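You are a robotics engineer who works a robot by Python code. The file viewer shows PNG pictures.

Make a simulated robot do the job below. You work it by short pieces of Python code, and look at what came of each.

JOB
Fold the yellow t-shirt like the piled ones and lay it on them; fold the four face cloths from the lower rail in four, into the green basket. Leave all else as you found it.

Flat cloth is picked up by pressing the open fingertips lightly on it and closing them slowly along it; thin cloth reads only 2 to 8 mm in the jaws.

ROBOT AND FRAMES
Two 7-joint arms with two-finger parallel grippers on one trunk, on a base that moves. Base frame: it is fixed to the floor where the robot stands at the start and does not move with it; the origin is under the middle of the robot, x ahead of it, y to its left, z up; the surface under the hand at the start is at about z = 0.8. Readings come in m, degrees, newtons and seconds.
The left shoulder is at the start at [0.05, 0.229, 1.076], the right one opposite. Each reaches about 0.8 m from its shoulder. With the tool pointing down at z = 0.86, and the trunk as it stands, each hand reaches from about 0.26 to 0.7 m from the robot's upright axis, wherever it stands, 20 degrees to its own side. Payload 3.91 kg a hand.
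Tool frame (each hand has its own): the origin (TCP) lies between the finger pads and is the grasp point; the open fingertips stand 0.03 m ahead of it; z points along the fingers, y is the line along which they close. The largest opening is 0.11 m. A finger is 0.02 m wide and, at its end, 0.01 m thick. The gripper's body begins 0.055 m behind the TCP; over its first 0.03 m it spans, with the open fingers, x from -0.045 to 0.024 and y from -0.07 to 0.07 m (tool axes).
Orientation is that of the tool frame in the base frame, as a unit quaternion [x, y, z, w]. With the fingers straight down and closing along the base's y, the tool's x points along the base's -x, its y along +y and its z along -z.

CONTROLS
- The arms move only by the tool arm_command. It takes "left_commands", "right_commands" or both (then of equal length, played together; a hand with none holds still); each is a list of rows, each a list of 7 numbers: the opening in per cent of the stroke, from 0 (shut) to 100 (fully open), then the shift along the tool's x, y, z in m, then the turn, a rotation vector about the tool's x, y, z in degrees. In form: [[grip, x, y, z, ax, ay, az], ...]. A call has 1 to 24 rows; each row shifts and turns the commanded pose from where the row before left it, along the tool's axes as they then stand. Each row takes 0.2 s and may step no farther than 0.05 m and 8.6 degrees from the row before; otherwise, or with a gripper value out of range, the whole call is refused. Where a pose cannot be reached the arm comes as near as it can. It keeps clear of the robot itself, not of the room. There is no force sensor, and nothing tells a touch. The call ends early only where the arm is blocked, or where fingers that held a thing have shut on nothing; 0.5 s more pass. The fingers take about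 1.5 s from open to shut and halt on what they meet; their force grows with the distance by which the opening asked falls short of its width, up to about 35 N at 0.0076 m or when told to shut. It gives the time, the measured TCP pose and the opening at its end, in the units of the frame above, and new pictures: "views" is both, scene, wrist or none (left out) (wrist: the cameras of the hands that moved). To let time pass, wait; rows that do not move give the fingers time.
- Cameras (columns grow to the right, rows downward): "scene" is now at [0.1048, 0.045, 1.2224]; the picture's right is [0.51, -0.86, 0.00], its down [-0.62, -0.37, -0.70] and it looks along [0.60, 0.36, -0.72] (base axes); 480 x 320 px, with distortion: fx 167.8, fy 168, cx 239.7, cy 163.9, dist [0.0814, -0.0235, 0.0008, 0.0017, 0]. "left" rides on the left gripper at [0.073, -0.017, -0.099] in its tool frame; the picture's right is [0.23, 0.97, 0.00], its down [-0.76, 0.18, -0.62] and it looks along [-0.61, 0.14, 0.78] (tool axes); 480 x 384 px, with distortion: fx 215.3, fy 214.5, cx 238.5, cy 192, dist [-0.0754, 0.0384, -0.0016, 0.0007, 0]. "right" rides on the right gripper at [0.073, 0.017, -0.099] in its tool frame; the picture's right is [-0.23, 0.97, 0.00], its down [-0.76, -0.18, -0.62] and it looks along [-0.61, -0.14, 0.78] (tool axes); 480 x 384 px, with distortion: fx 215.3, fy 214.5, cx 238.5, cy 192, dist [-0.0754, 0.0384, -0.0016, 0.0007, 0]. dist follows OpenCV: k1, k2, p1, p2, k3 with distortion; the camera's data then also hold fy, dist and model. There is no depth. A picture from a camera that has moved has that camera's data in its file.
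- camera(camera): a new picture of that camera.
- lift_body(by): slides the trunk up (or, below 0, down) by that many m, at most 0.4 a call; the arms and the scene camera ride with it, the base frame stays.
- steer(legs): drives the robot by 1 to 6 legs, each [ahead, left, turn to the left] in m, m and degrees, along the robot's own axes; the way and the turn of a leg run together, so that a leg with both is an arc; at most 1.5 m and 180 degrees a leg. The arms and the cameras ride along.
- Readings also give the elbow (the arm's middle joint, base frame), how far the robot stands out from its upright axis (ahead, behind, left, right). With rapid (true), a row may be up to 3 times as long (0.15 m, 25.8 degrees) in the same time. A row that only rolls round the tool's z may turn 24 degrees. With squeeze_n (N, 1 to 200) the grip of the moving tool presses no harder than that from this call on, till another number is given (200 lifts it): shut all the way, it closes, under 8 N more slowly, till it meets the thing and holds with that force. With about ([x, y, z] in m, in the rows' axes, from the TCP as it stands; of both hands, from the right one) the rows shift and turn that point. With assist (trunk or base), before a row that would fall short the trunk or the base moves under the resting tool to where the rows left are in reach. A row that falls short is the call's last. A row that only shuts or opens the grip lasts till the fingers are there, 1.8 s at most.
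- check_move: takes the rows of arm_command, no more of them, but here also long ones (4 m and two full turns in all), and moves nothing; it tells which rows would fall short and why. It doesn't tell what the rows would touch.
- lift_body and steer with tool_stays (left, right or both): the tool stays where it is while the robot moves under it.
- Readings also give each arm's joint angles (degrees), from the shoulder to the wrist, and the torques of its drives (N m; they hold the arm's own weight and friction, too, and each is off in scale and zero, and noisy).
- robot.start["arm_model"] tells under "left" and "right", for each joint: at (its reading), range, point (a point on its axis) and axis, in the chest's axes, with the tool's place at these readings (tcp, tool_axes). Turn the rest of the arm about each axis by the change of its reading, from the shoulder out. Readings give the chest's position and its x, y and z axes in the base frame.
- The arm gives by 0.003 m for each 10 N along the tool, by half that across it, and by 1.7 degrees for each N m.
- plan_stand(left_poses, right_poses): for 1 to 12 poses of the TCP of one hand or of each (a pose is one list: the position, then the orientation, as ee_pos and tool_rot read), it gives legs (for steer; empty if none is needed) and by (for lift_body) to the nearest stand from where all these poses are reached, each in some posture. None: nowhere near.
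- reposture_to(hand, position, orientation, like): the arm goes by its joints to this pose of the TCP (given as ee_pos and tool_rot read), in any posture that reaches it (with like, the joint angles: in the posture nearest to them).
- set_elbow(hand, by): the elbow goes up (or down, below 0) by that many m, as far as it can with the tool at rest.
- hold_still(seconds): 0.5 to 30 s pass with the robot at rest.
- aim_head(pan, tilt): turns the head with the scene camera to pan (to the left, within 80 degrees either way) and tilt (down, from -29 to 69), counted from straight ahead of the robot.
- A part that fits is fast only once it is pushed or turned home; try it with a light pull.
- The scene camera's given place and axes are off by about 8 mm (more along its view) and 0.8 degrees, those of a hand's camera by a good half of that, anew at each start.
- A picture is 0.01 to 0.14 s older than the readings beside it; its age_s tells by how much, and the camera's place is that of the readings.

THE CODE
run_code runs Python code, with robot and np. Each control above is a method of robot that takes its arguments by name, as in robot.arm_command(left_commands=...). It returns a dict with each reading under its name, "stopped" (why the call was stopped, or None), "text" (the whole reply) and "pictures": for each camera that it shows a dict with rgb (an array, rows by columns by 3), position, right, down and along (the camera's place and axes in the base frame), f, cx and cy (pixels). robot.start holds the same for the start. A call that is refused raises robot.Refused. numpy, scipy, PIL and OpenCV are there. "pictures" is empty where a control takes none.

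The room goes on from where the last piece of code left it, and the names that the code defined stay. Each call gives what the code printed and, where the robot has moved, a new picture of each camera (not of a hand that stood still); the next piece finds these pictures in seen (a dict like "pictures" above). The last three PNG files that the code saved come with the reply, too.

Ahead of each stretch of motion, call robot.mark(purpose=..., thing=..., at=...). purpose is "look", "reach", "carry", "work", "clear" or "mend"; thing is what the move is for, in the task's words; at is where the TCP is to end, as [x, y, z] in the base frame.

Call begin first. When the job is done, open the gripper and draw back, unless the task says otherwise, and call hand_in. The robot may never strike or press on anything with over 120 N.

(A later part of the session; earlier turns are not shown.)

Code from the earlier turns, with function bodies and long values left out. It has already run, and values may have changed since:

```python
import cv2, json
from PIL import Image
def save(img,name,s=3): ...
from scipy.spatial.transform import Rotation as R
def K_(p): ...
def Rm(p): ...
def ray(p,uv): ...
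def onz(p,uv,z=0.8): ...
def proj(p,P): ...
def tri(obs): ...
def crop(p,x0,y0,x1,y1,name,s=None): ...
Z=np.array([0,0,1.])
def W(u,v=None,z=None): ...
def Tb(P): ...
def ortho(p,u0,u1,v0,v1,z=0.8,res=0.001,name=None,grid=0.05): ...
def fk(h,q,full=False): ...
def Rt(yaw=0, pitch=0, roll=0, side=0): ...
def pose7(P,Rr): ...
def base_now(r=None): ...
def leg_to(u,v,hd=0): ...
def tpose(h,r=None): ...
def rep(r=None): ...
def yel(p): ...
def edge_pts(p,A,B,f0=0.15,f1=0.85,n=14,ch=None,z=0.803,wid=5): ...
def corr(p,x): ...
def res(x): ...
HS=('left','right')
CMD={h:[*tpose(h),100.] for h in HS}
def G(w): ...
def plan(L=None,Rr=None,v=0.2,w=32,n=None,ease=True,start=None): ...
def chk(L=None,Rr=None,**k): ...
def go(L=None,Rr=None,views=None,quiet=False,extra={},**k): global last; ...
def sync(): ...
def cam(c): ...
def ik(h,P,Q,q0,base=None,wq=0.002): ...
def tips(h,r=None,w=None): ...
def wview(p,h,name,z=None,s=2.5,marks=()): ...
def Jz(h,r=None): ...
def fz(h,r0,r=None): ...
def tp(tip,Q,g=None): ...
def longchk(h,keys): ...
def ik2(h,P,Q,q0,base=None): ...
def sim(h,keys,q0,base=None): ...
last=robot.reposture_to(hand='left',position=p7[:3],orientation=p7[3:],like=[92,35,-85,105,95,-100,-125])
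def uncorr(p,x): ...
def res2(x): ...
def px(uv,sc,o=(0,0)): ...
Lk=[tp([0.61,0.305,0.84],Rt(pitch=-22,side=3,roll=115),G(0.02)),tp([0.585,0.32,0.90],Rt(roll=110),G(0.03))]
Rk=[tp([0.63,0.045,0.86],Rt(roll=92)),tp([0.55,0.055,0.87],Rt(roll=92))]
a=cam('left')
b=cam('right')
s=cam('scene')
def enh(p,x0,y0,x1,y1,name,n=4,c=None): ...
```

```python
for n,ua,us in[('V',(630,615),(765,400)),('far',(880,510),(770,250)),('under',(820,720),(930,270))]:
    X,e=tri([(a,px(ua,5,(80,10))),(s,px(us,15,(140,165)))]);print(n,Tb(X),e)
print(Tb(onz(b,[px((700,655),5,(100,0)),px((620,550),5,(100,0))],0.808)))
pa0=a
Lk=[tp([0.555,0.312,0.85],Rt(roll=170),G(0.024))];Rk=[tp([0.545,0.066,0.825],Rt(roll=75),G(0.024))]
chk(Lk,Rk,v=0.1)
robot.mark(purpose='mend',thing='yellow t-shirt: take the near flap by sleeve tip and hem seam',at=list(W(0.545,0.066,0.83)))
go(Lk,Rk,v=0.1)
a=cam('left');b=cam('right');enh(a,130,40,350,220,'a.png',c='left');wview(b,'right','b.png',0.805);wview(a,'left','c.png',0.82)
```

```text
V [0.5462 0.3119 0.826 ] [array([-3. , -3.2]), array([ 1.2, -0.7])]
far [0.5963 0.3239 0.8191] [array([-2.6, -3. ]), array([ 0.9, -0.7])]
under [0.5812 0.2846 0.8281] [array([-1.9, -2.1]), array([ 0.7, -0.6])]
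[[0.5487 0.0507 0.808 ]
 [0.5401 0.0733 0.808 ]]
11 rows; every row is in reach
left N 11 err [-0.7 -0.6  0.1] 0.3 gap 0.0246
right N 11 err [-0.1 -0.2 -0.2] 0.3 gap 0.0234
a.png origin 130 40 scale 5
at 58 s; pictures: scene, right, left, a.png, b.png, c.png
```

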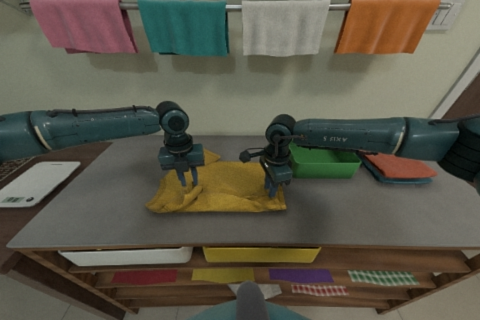

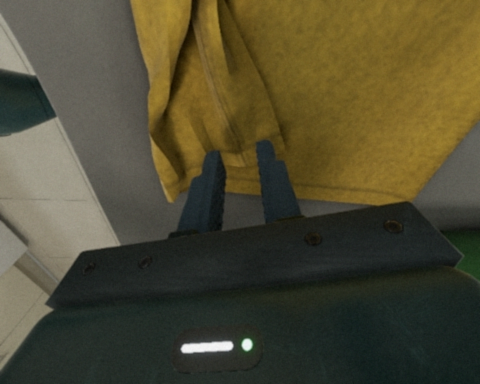

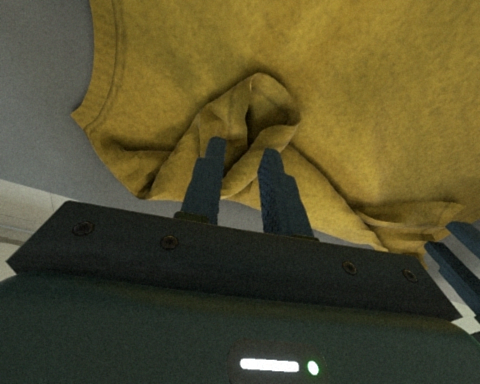

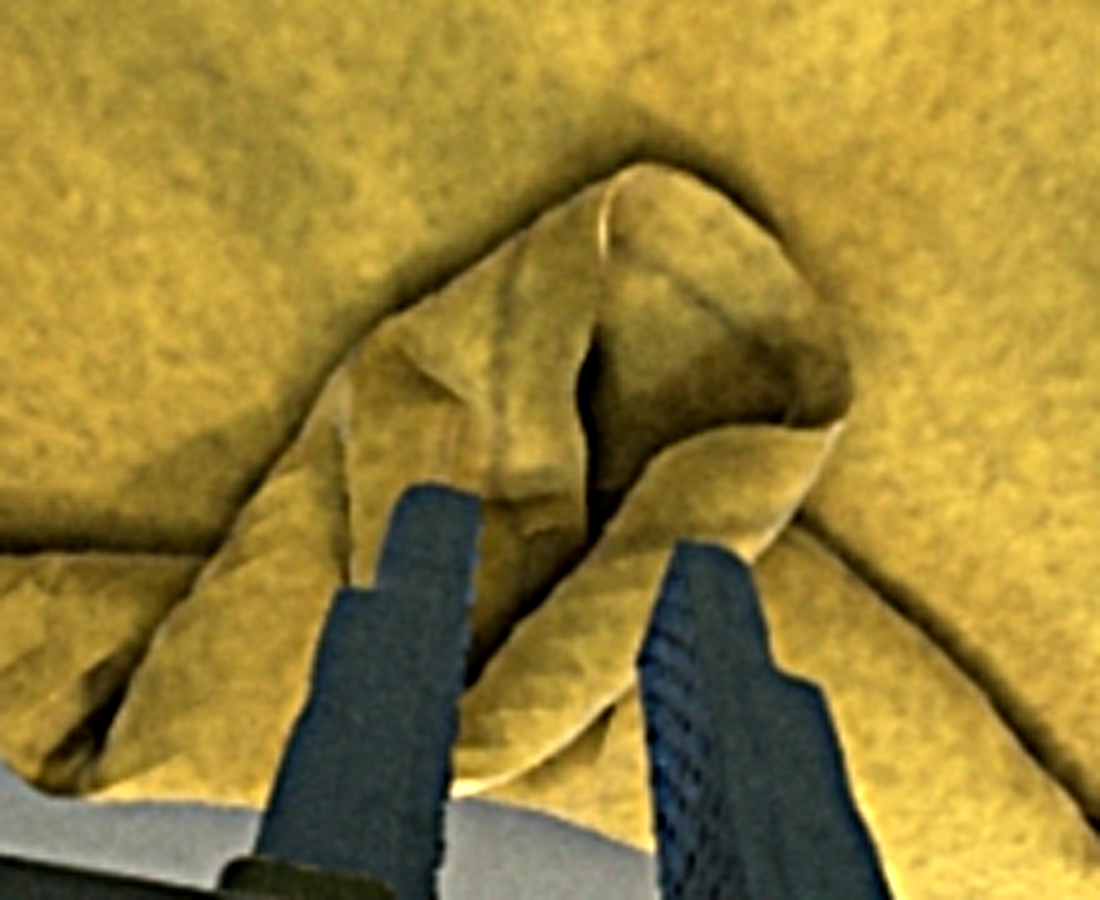

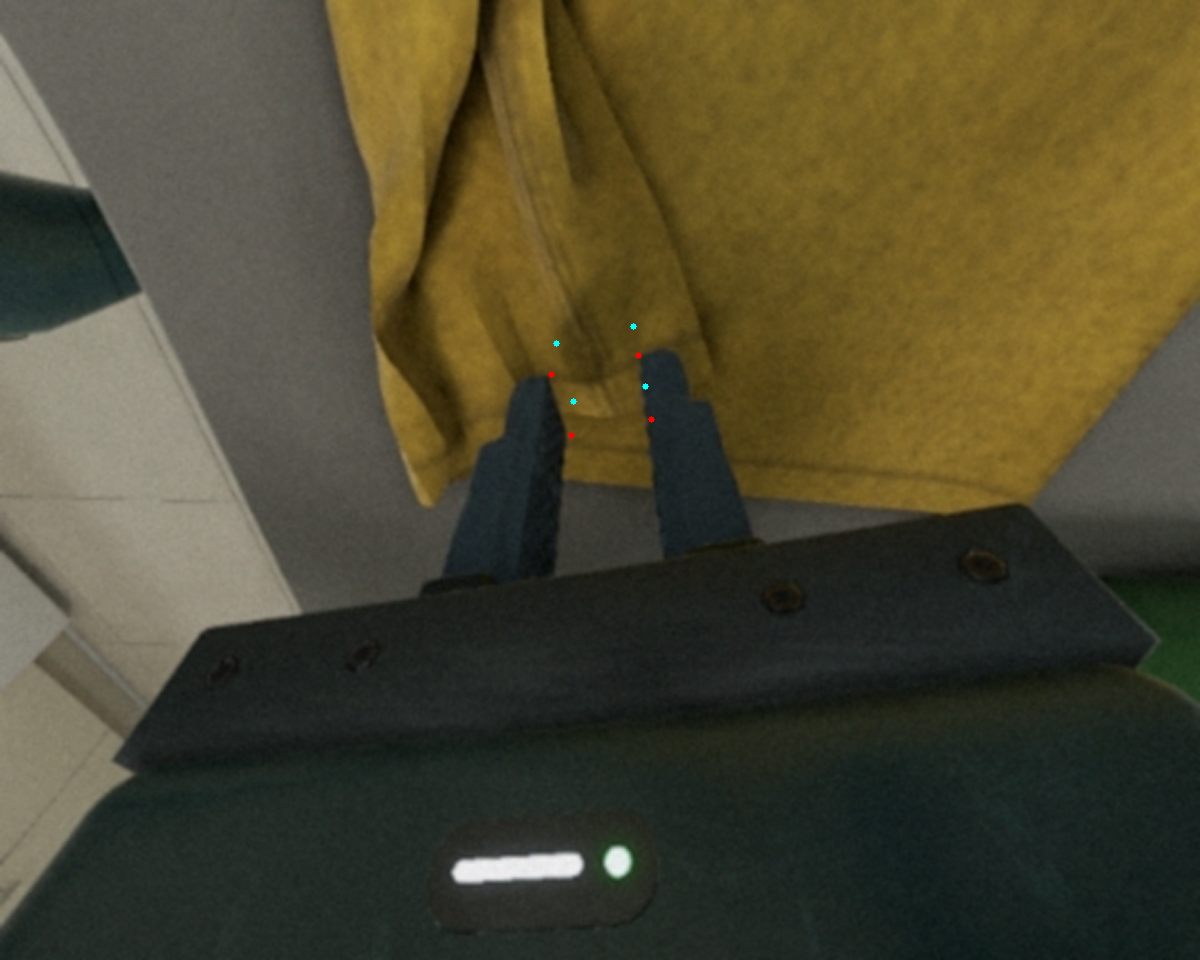

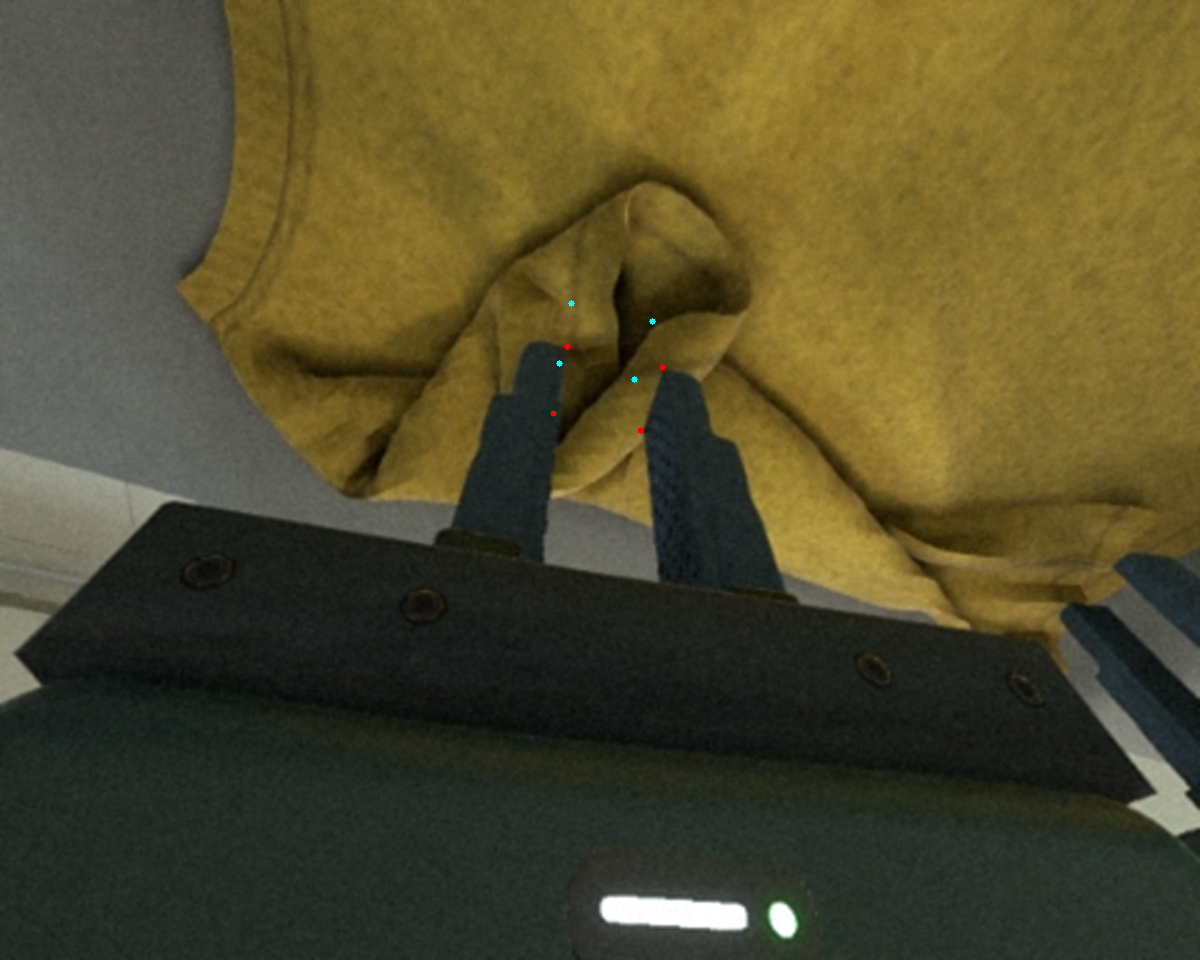

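```python
for n,u0,u1 in[('V',(632,612),(587,490)),('far',(880,510),(640,165)),('under',(820,720),(840,425)),('edge',(735,555),(592,330)),('crease',(600,520),(430,470))]:
    X,e=tri([(pa0,px(u0,5,(80,10))),(a,px(u1,5,(130,40)))]);print(n,Tb(X),e)
ortho(a,0.44,0.64,0.22,0.44,z=0.824,res=0.00025,name='a.png',grid=0.02);
```

```text
V [0.5454 0.3007 0.8007] [array([ 1.3, -2. ]), array([1. , 2.8])]
far [0.5987 0.3185 0.8126] [array([-0.1,  0.1]), array([-0.1, -0.2])]
under [0.5824 0.281  0.8283] [array([-0.4,  1. ]), array([-0.8, -1.4])]
edge [0.5707 0.3116 0.803 ] [array([ 2.1, -2.3]), array([0.9, 4.1])]
crease [0.5484 0.3289 0.8241] [array([ 1.8, -2.5]), array([1.2, 3.6])]
at 58 s; pictures: a.png
```

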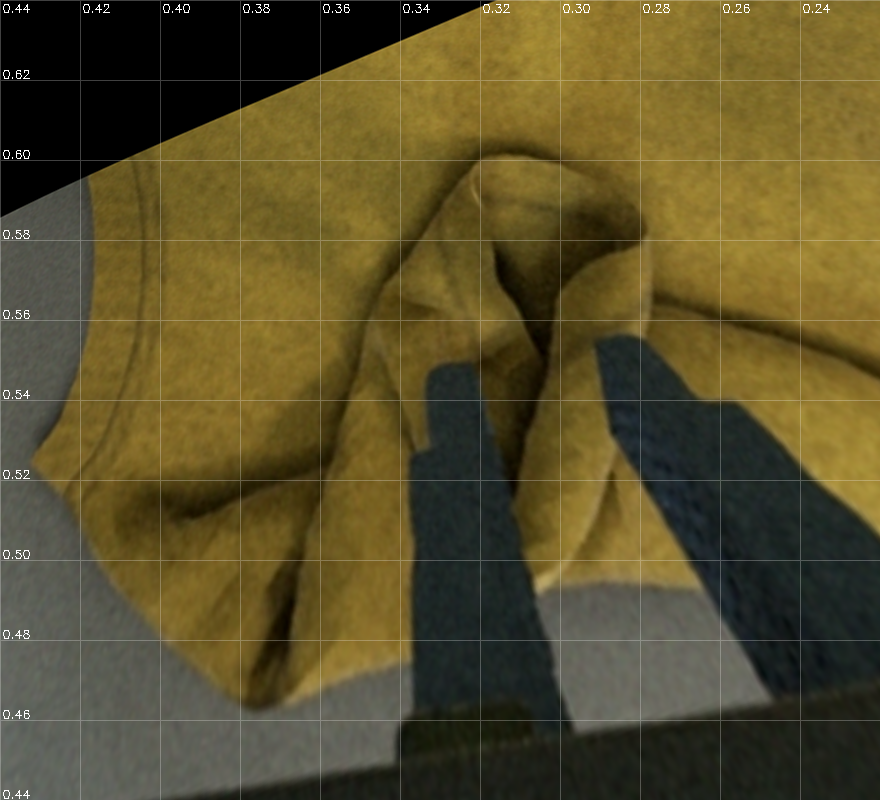

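```python
def Qzx(z,x):
    z=np.array(z,float);z/=np.linalg.norm(z);x=np.array(x,float);x-=z*(x@z);x/=np.linalg.norm(x)
    return R.from_matrix(np.c_[x,np.cross(z,x),z])
QLp=Rt(roll=100)
go([tp([0.553,0.317,0.838],QLp,G(0.022))],[tp([0.5445,0.065,0.82],Rt(roll=75),G(0.024))],v=0.1,w=38,quiet=True);r0=last
go([tp([0.553,0.316,0.8045],QLp)],[tp([0.5445,0.065,0.8005],Rt(roll=75))],v=0.05)
print([np.round(fz(h,r0),1) for h in HS])
a=cam('left');b=cam('right');crop(a,140,60,360,240,'a.png');crop(b,140,60,360,240,'b.png')
```

```text
left N 5 err [-0.9  0.1  0.2] 0.5 gap 0.0216
right N 5 err [-0.6 -0.2  2. ] 0.0 gap 0.0234
[array([-0.2,  0.1,  0.4]), array([-0.2, -0.5,  3.6])]
a.png origin 140 60 scale 5
b.png origin 140 60 scale 5
at 62 s; pictures: scene, right, left, a.png, b.png
```

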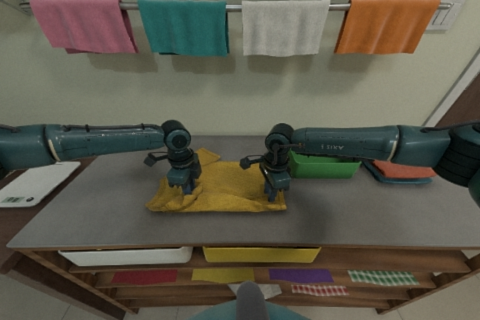

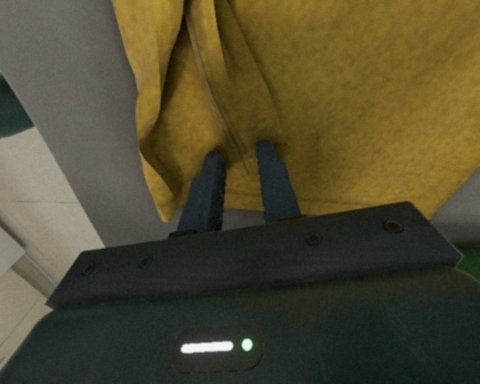

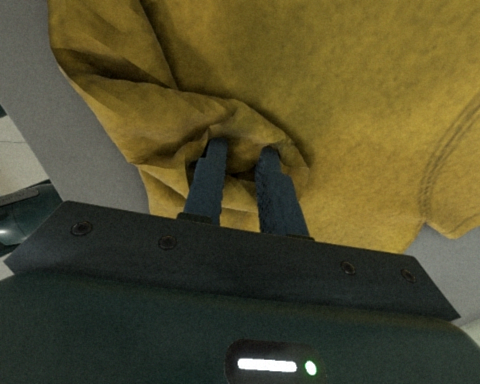

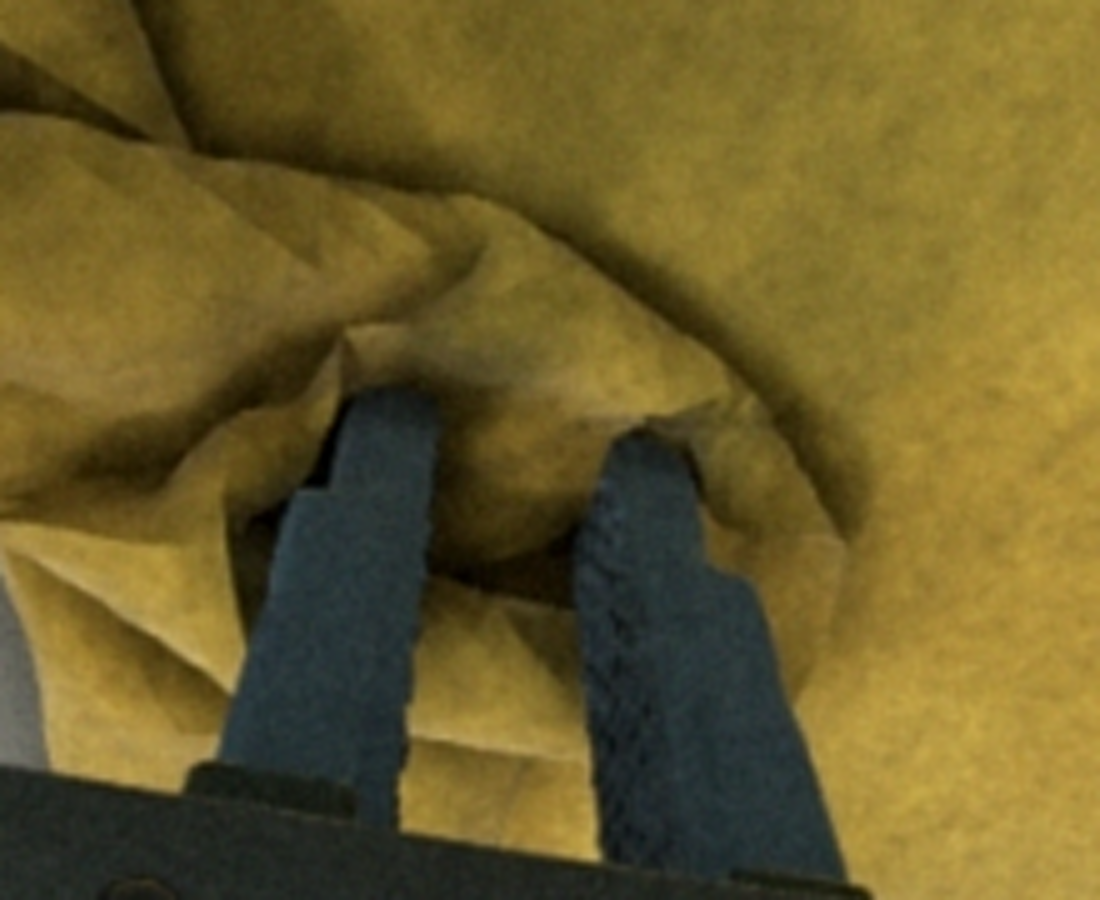

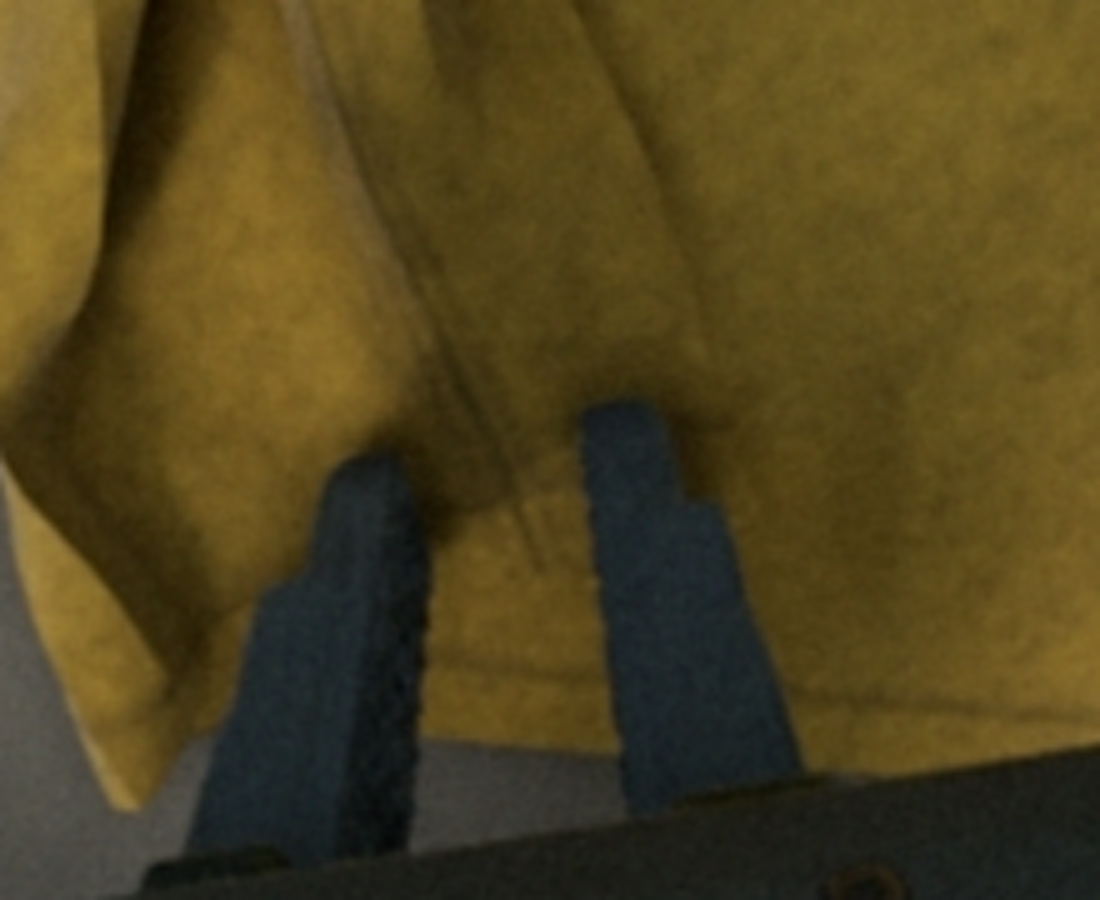

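```python
go([tp([0.553,0.316,0.803],QLp,0)],[(None,None,0)],n=6,ease=False)
Lk=[tp([0.552,0.32,0.83],Rt(side=-6,roll=97)),tp([0.545,0.333,0.895],Rt(side=-25,roll=90))];Rk=[tp([0.54,0.06,0.815],Rt(roll=78)),tp([0.52,0.04,0.845],Rt(roll=90))]
chk(Lk,Rk,v=0.08,w=25)
robot.mark(purpose='mend',thing='yellow t-shirt: lift the near flap by its corners',at=list(W(Rk[-1][0])))
go(Lk,Rk,v=0.08,w=25)
a=cam('left');b=cam('right');s=cam('scene');crop(s,120,110,360,270,'a.png');crop(a,80,0,380,240,'b.png');crop(b,80,0,380,240,'c.png')
```

```text
left N 6 err [-1.  -0.   0.7] 0.2 gap 0.0024
right N 6 err [0.1 0.4 2. ] 0.2 gap 0.0021
8 rows; every row is in reach
left N 8 err [-0.7 -0.4  0.5] 0.4 gap 0.0024
right N 8 err [-0.5  0.5  0.7] 0.3 gap 0.0021
a.png origin 120 110 scale 5
b.png origin 80 0 scale 4
c.png origin 80 0 scale 4
at 67 s; pictures: scene, right, left, a.png, b.png, c.png
```

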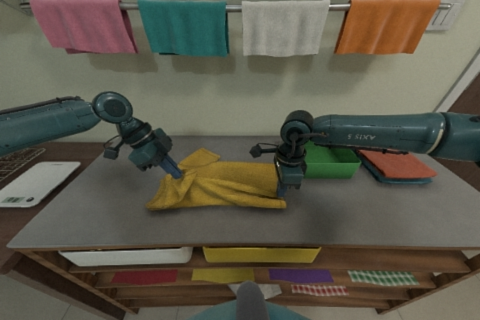

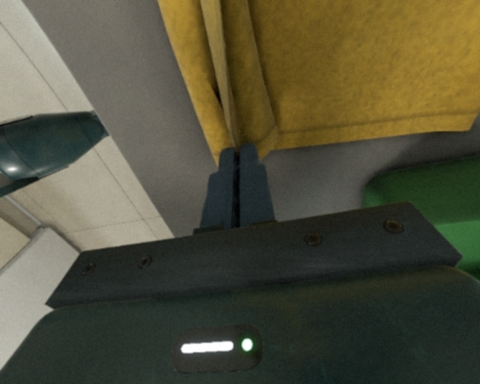

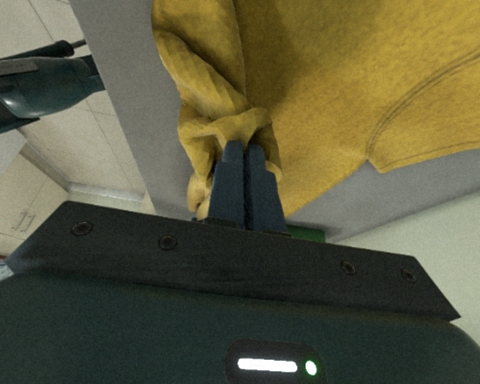

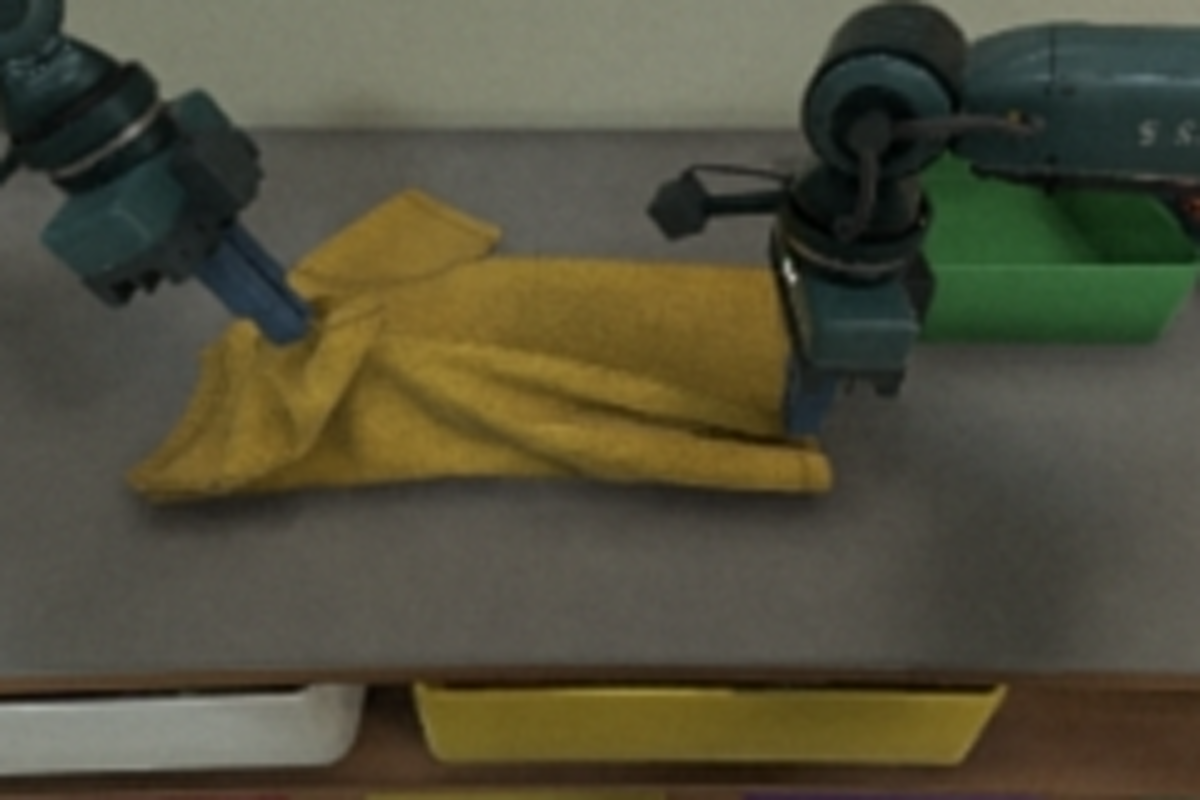

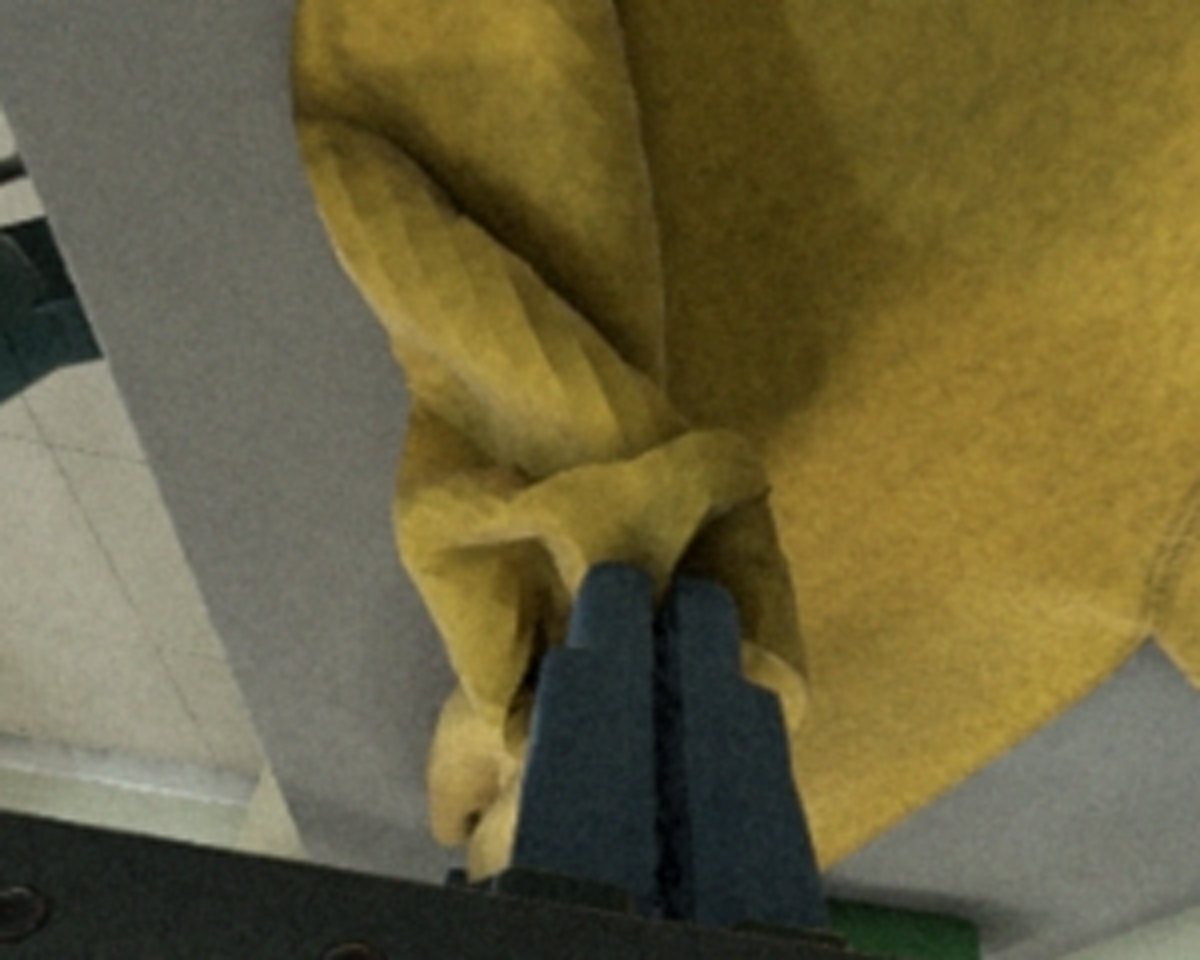

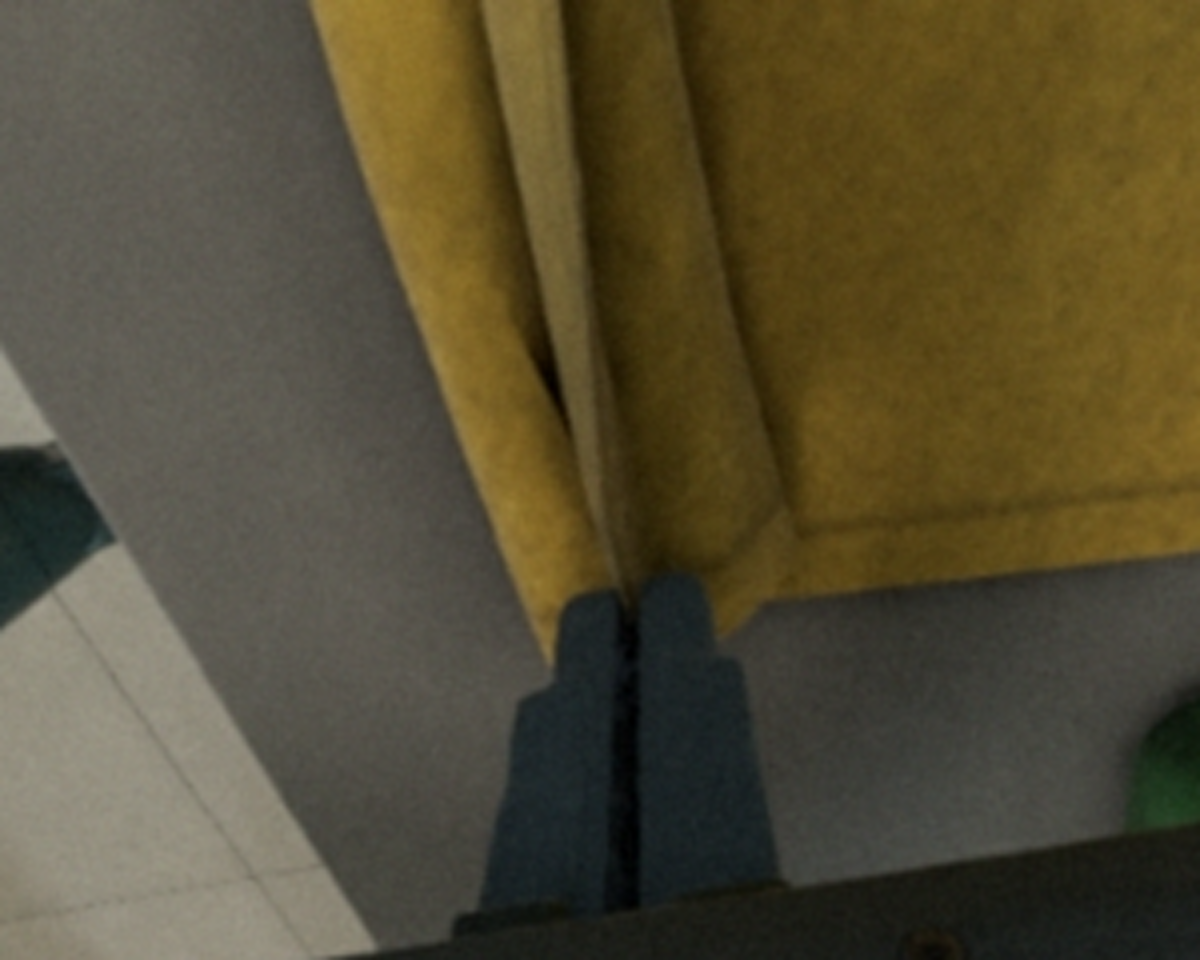

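```python
Lk=[tp([0.47,0.338,0.915],Rt(side=-20,roll=90)),tp([0.38,0.338,0.865],Rt(side=-10,pitch=10,roll=90))];Rk=[tp([0.46,0.036,0.86],Rt(pitch=12,roll=91)),tp([0.397,0.036,0.822],Rt(pitch=22,roll=92))]
chk(Lk,Rk,v=0.1,w=25)
robot.mark(purpose='mend',thing='yellow t-shirt: open the near flap out',at=list(W(Rk[-1][0])))
go(Lk,Rk,v=0.1,w=25);rep()
a=cam('left');b=cam('right');s=cam('scene');crop(s,120,110,360,270,'a.png');crop(a,120,0,480,240,'b.png');crop(b,120,0,480,240,'c.png')
```

```text
11 rows; left hand would fall short: row 11 (row 11: joint 4 at its end (1 is at the shoulder); short by 0.006 m and 1.0 degrees; the last pose is in reach with the trunk moved by -0.05 m; with assist the robot looks for a place from which the rows are in reach)
left N 11 err [4.3 0.2 3.5] 1.2 gap 0.0024
right N 11 err [-0.6  0.5  0.9] 0.3 gap 0.0021
t 70.1 stopped None base (array([0.0694, 0.1578, 1.0773]), np.float64(-0.3386367620251356))
left [0.3791 0.3433 0.8976] z [ 0.16 -0.19 -0.97] x [ 0.    0.98 -0.19] gap 0.0024 
   q [99.6, 67.4, -99.0, 143.7, 85.5, -74.5, -11.9] elb [0.258 0.665 1.097] 
   tq [7.14, -0.76, 4.46, -0.8, -0.21, -0.15, -0.02]
right [0.3852 0.0365 0.8507] z [ 0.37  0.   -0.93] x [0.04 1.   0.02] gap 0.0021 
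   q [97.1, 38.1, -110.2, 143.5, -120.7, 82.6, 21.3] elb [ 0.371 -0.25   1.102] 
   tq [9.94, 0.95, 4.29, 0.87, -0.27, 0.33, 0.02]
a.png origin 120 110 scale 5
b.png origin 120 0 scale 3
c.png origin 120 0 scale 3
at 70 s; pictures: scene, right, left, a.png, b.png, c.png
```

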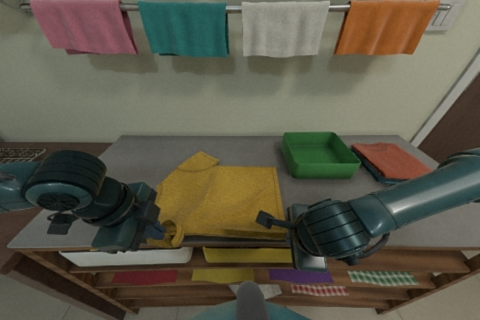

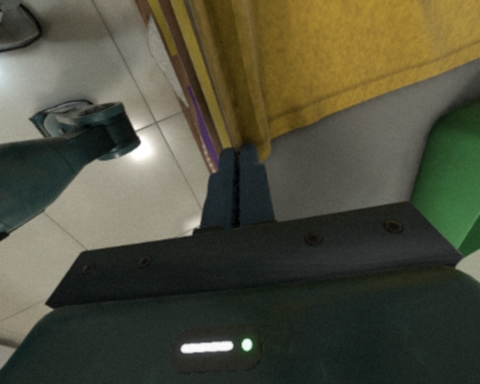

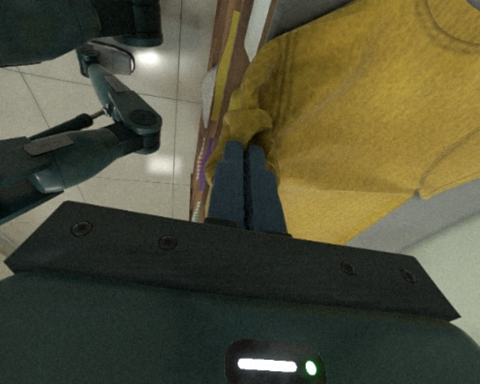

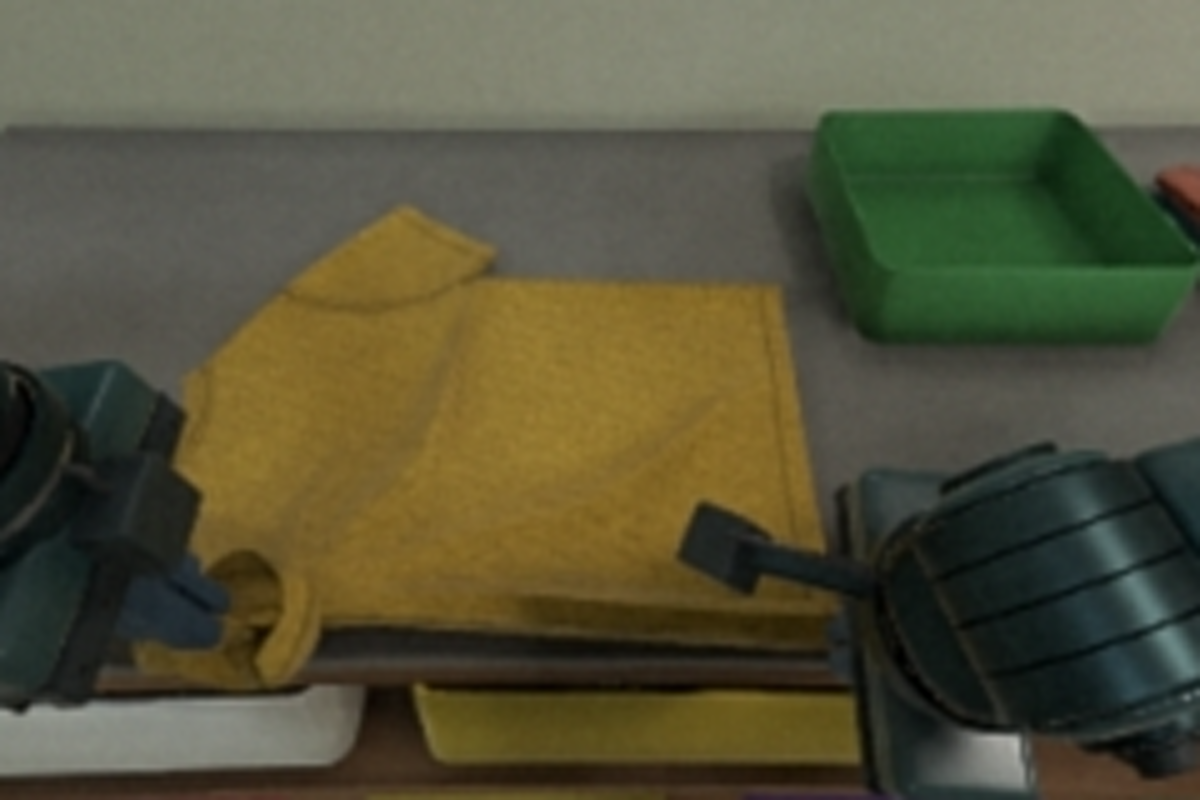

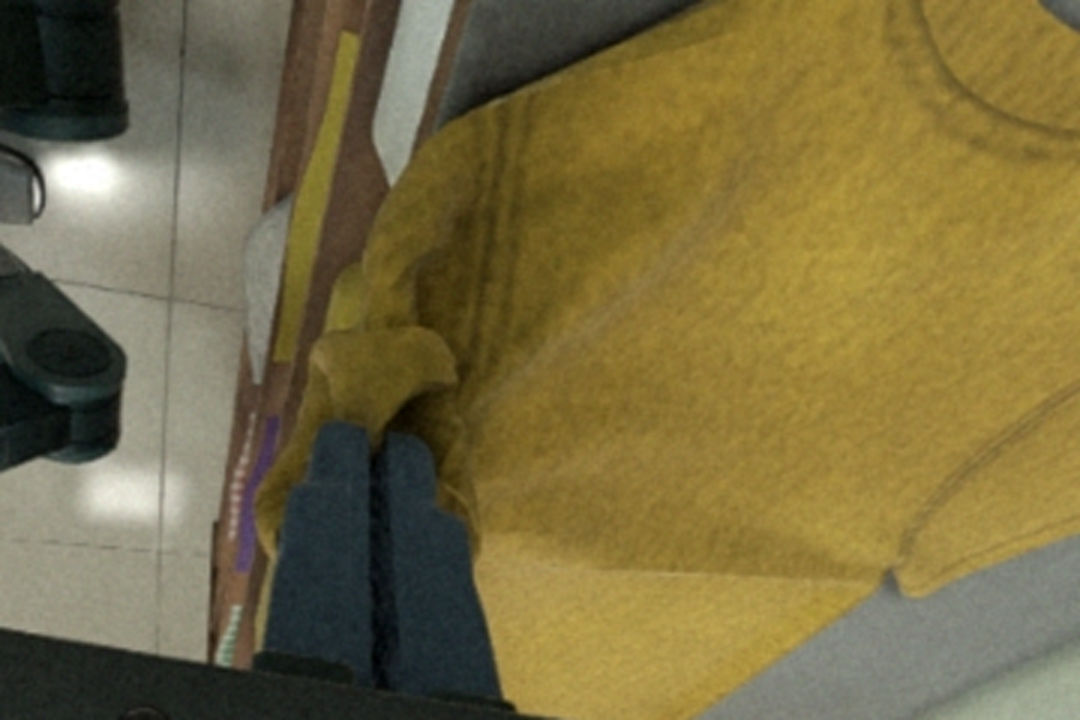

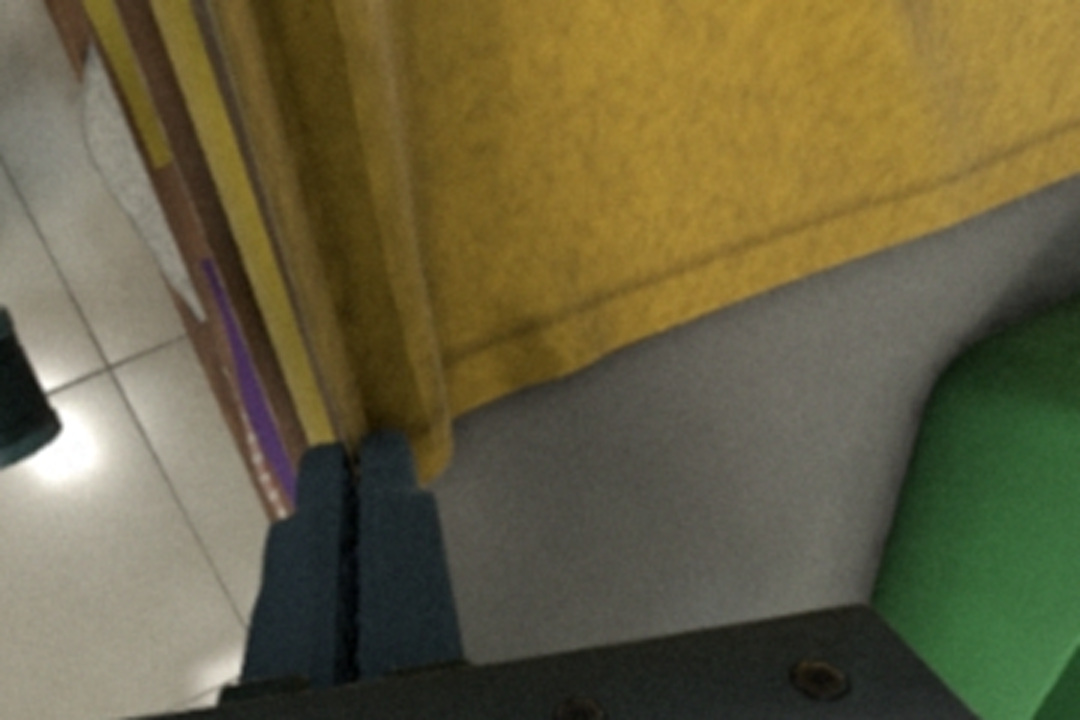

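```python
sync()
robot.mark(purpose='clear',thing='yellow t-shirt, near side',at=list(W(0.45,0.04,0.91)))
go([(CMD['left'][0]+[0,0,-0.008],None,G(0.035))],[(CMD['right'][0]+[0.001,0,0.002],None,G(0.025))],n=3,ease=False)
Lk=[tp([0.395,0.355,0.90],Rt(side=-8,pitch=5,roll=95)),tp([0.47,0.36,0.92],Rt(pitch=0,roll=120),G(0.05))];Rk=[tp([0.40,0.036,0.86],Rt(pitch=12,roll=91)),tp([0.47,0.04,0.89],Rt(pitch=0,roll=92),G(0.032))]
chk(Lk,Rk,v=0.15)
go(Lk,Rk,v=0.15)
a=cam('left');b=cam('right');s=cam('scene');crop(s,120,110,360,290,'a.png');ortho(s,0.3,0.9,-0.1,0.55,z=0.803,res=0.0007,name='b.png');
```

```text
left N 3 err [0.1 0.2 0.5] 0.5 gap 0.0348
right N 3 err [ 0.8 -0.2 -0.3] 0.2 gap 0.0246
8 rows; every row is in reach
left N 8 err [-0.3 -0.   0.8] 0.2 gap 0.0489
right N 8 err [-0.1  0.9 -0.4] 0.4 gap 0.0318
a.png origin 120 110 scale 5
at 73 s; pictures: scene, right, left, a.png, b.png
```

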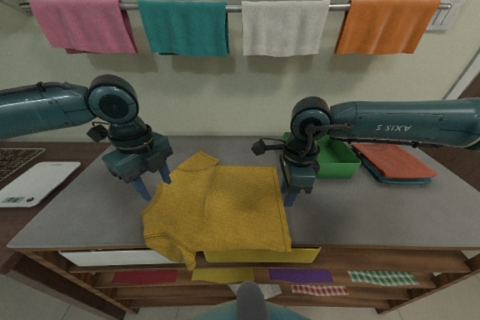

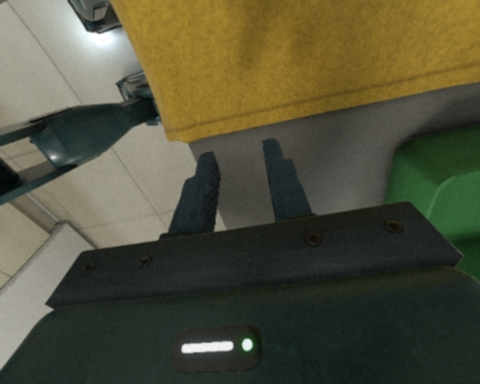

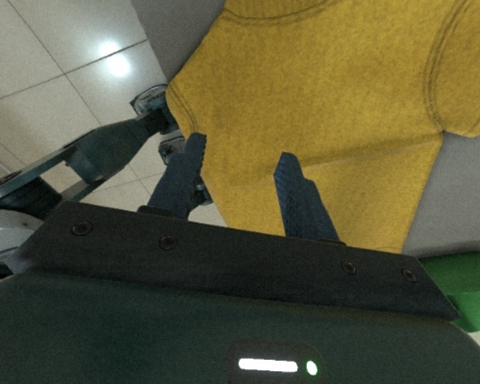

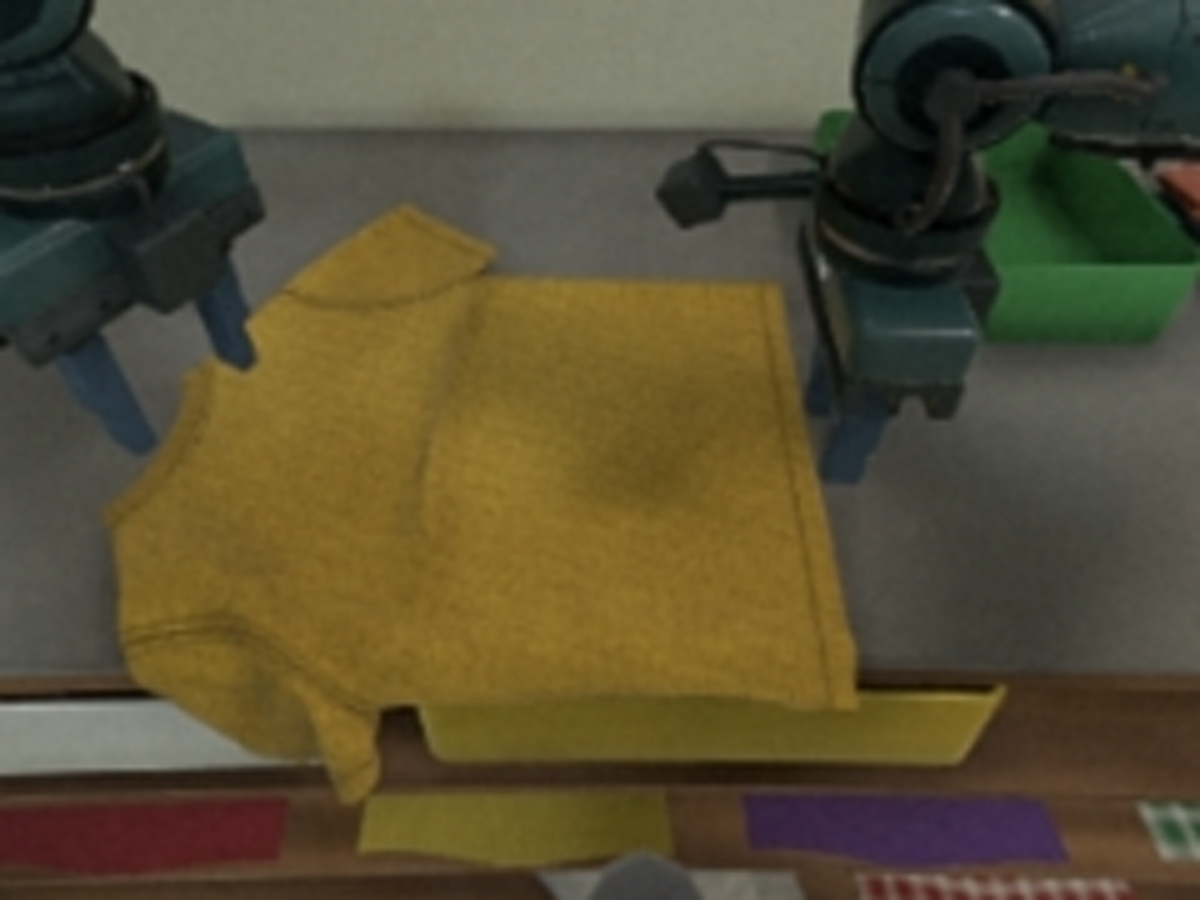

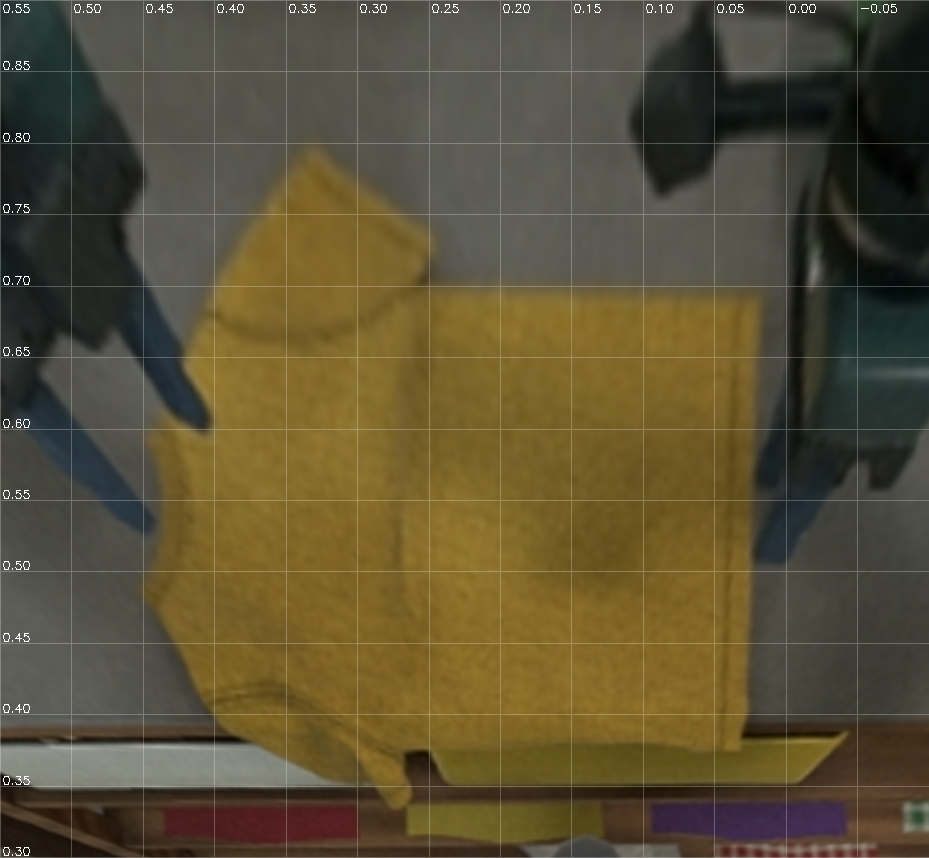

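```python
e_=np.array([0.83,-0.55,0]);n_=np.array([0.55,0.83,0])
QLf=Qzx(np.sin(np.radians(22))*e_-np.cos(np.radians(22))*Z,-e_)
QRf=Rt(roll=91)
Lk=[tp([0.779,0.337,0.835],QLf,G(0.028))];Rk=[tp([0.681,0.042,0.83],QRf,G(0.028))]
chk(Lk,Rk)
robot.mark(purpose='reach',thing='yellow t-shirt, far sleeve tip and hem corner',at=list(W(0.681,0.042,0.83)))
go(Lk,Rk,v=0.2,w=38);rep()
a=cam('left');b=cam('right');wview(a,'left','a.png',0.802);wview(b,'right','b.png',0.802)
ortho(a,0.7,0.85,0.25,0.42,z=0.803,res=0.0002,name='c.png',grid=0.01);
```

```text
16 rows; every row is in reach
left N 14 err [-0.3  0.3  2.1] 0.4 gap 0.0288
right N 14 err [-0.9  0.4  0.2] 0.4 gap 0.0288
t 76.6 stopped None base (array([0.0693, 0.158 , 1.0749]), np.float64(-0.3386367620251356))
left [0.7694 0.3435 0.8649] z [ 0.32 -0.2  -0.93] x [-0.77  0.51 -0.38] gap 0.0288 
   q [87.6, 18.5, -92.7, 38.0, 96.6, -64.6, -15.0] elb [0.421 0.465 1.061] 
   tq [18.67, 0.77, 3.8, -0.49, 0.01, 0.35, -0.01]
right [0.6801 0.0424 0.8602] z [ 0. -0. -1.] x [ 0.02  1.   -0.  ] gap 0.0288 
   q [91.2, 11.5, -99.3, 48.0, -83.3, 84.0, -53.1] elb [ 0.425 -0.116  1.079] 
   tq [18.63, 0.89, 4.55, 0.07, -0.14, -0.23, 0.09]
at 77 s; pictures: scene, right, left, a.png, b.png, c.png
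```

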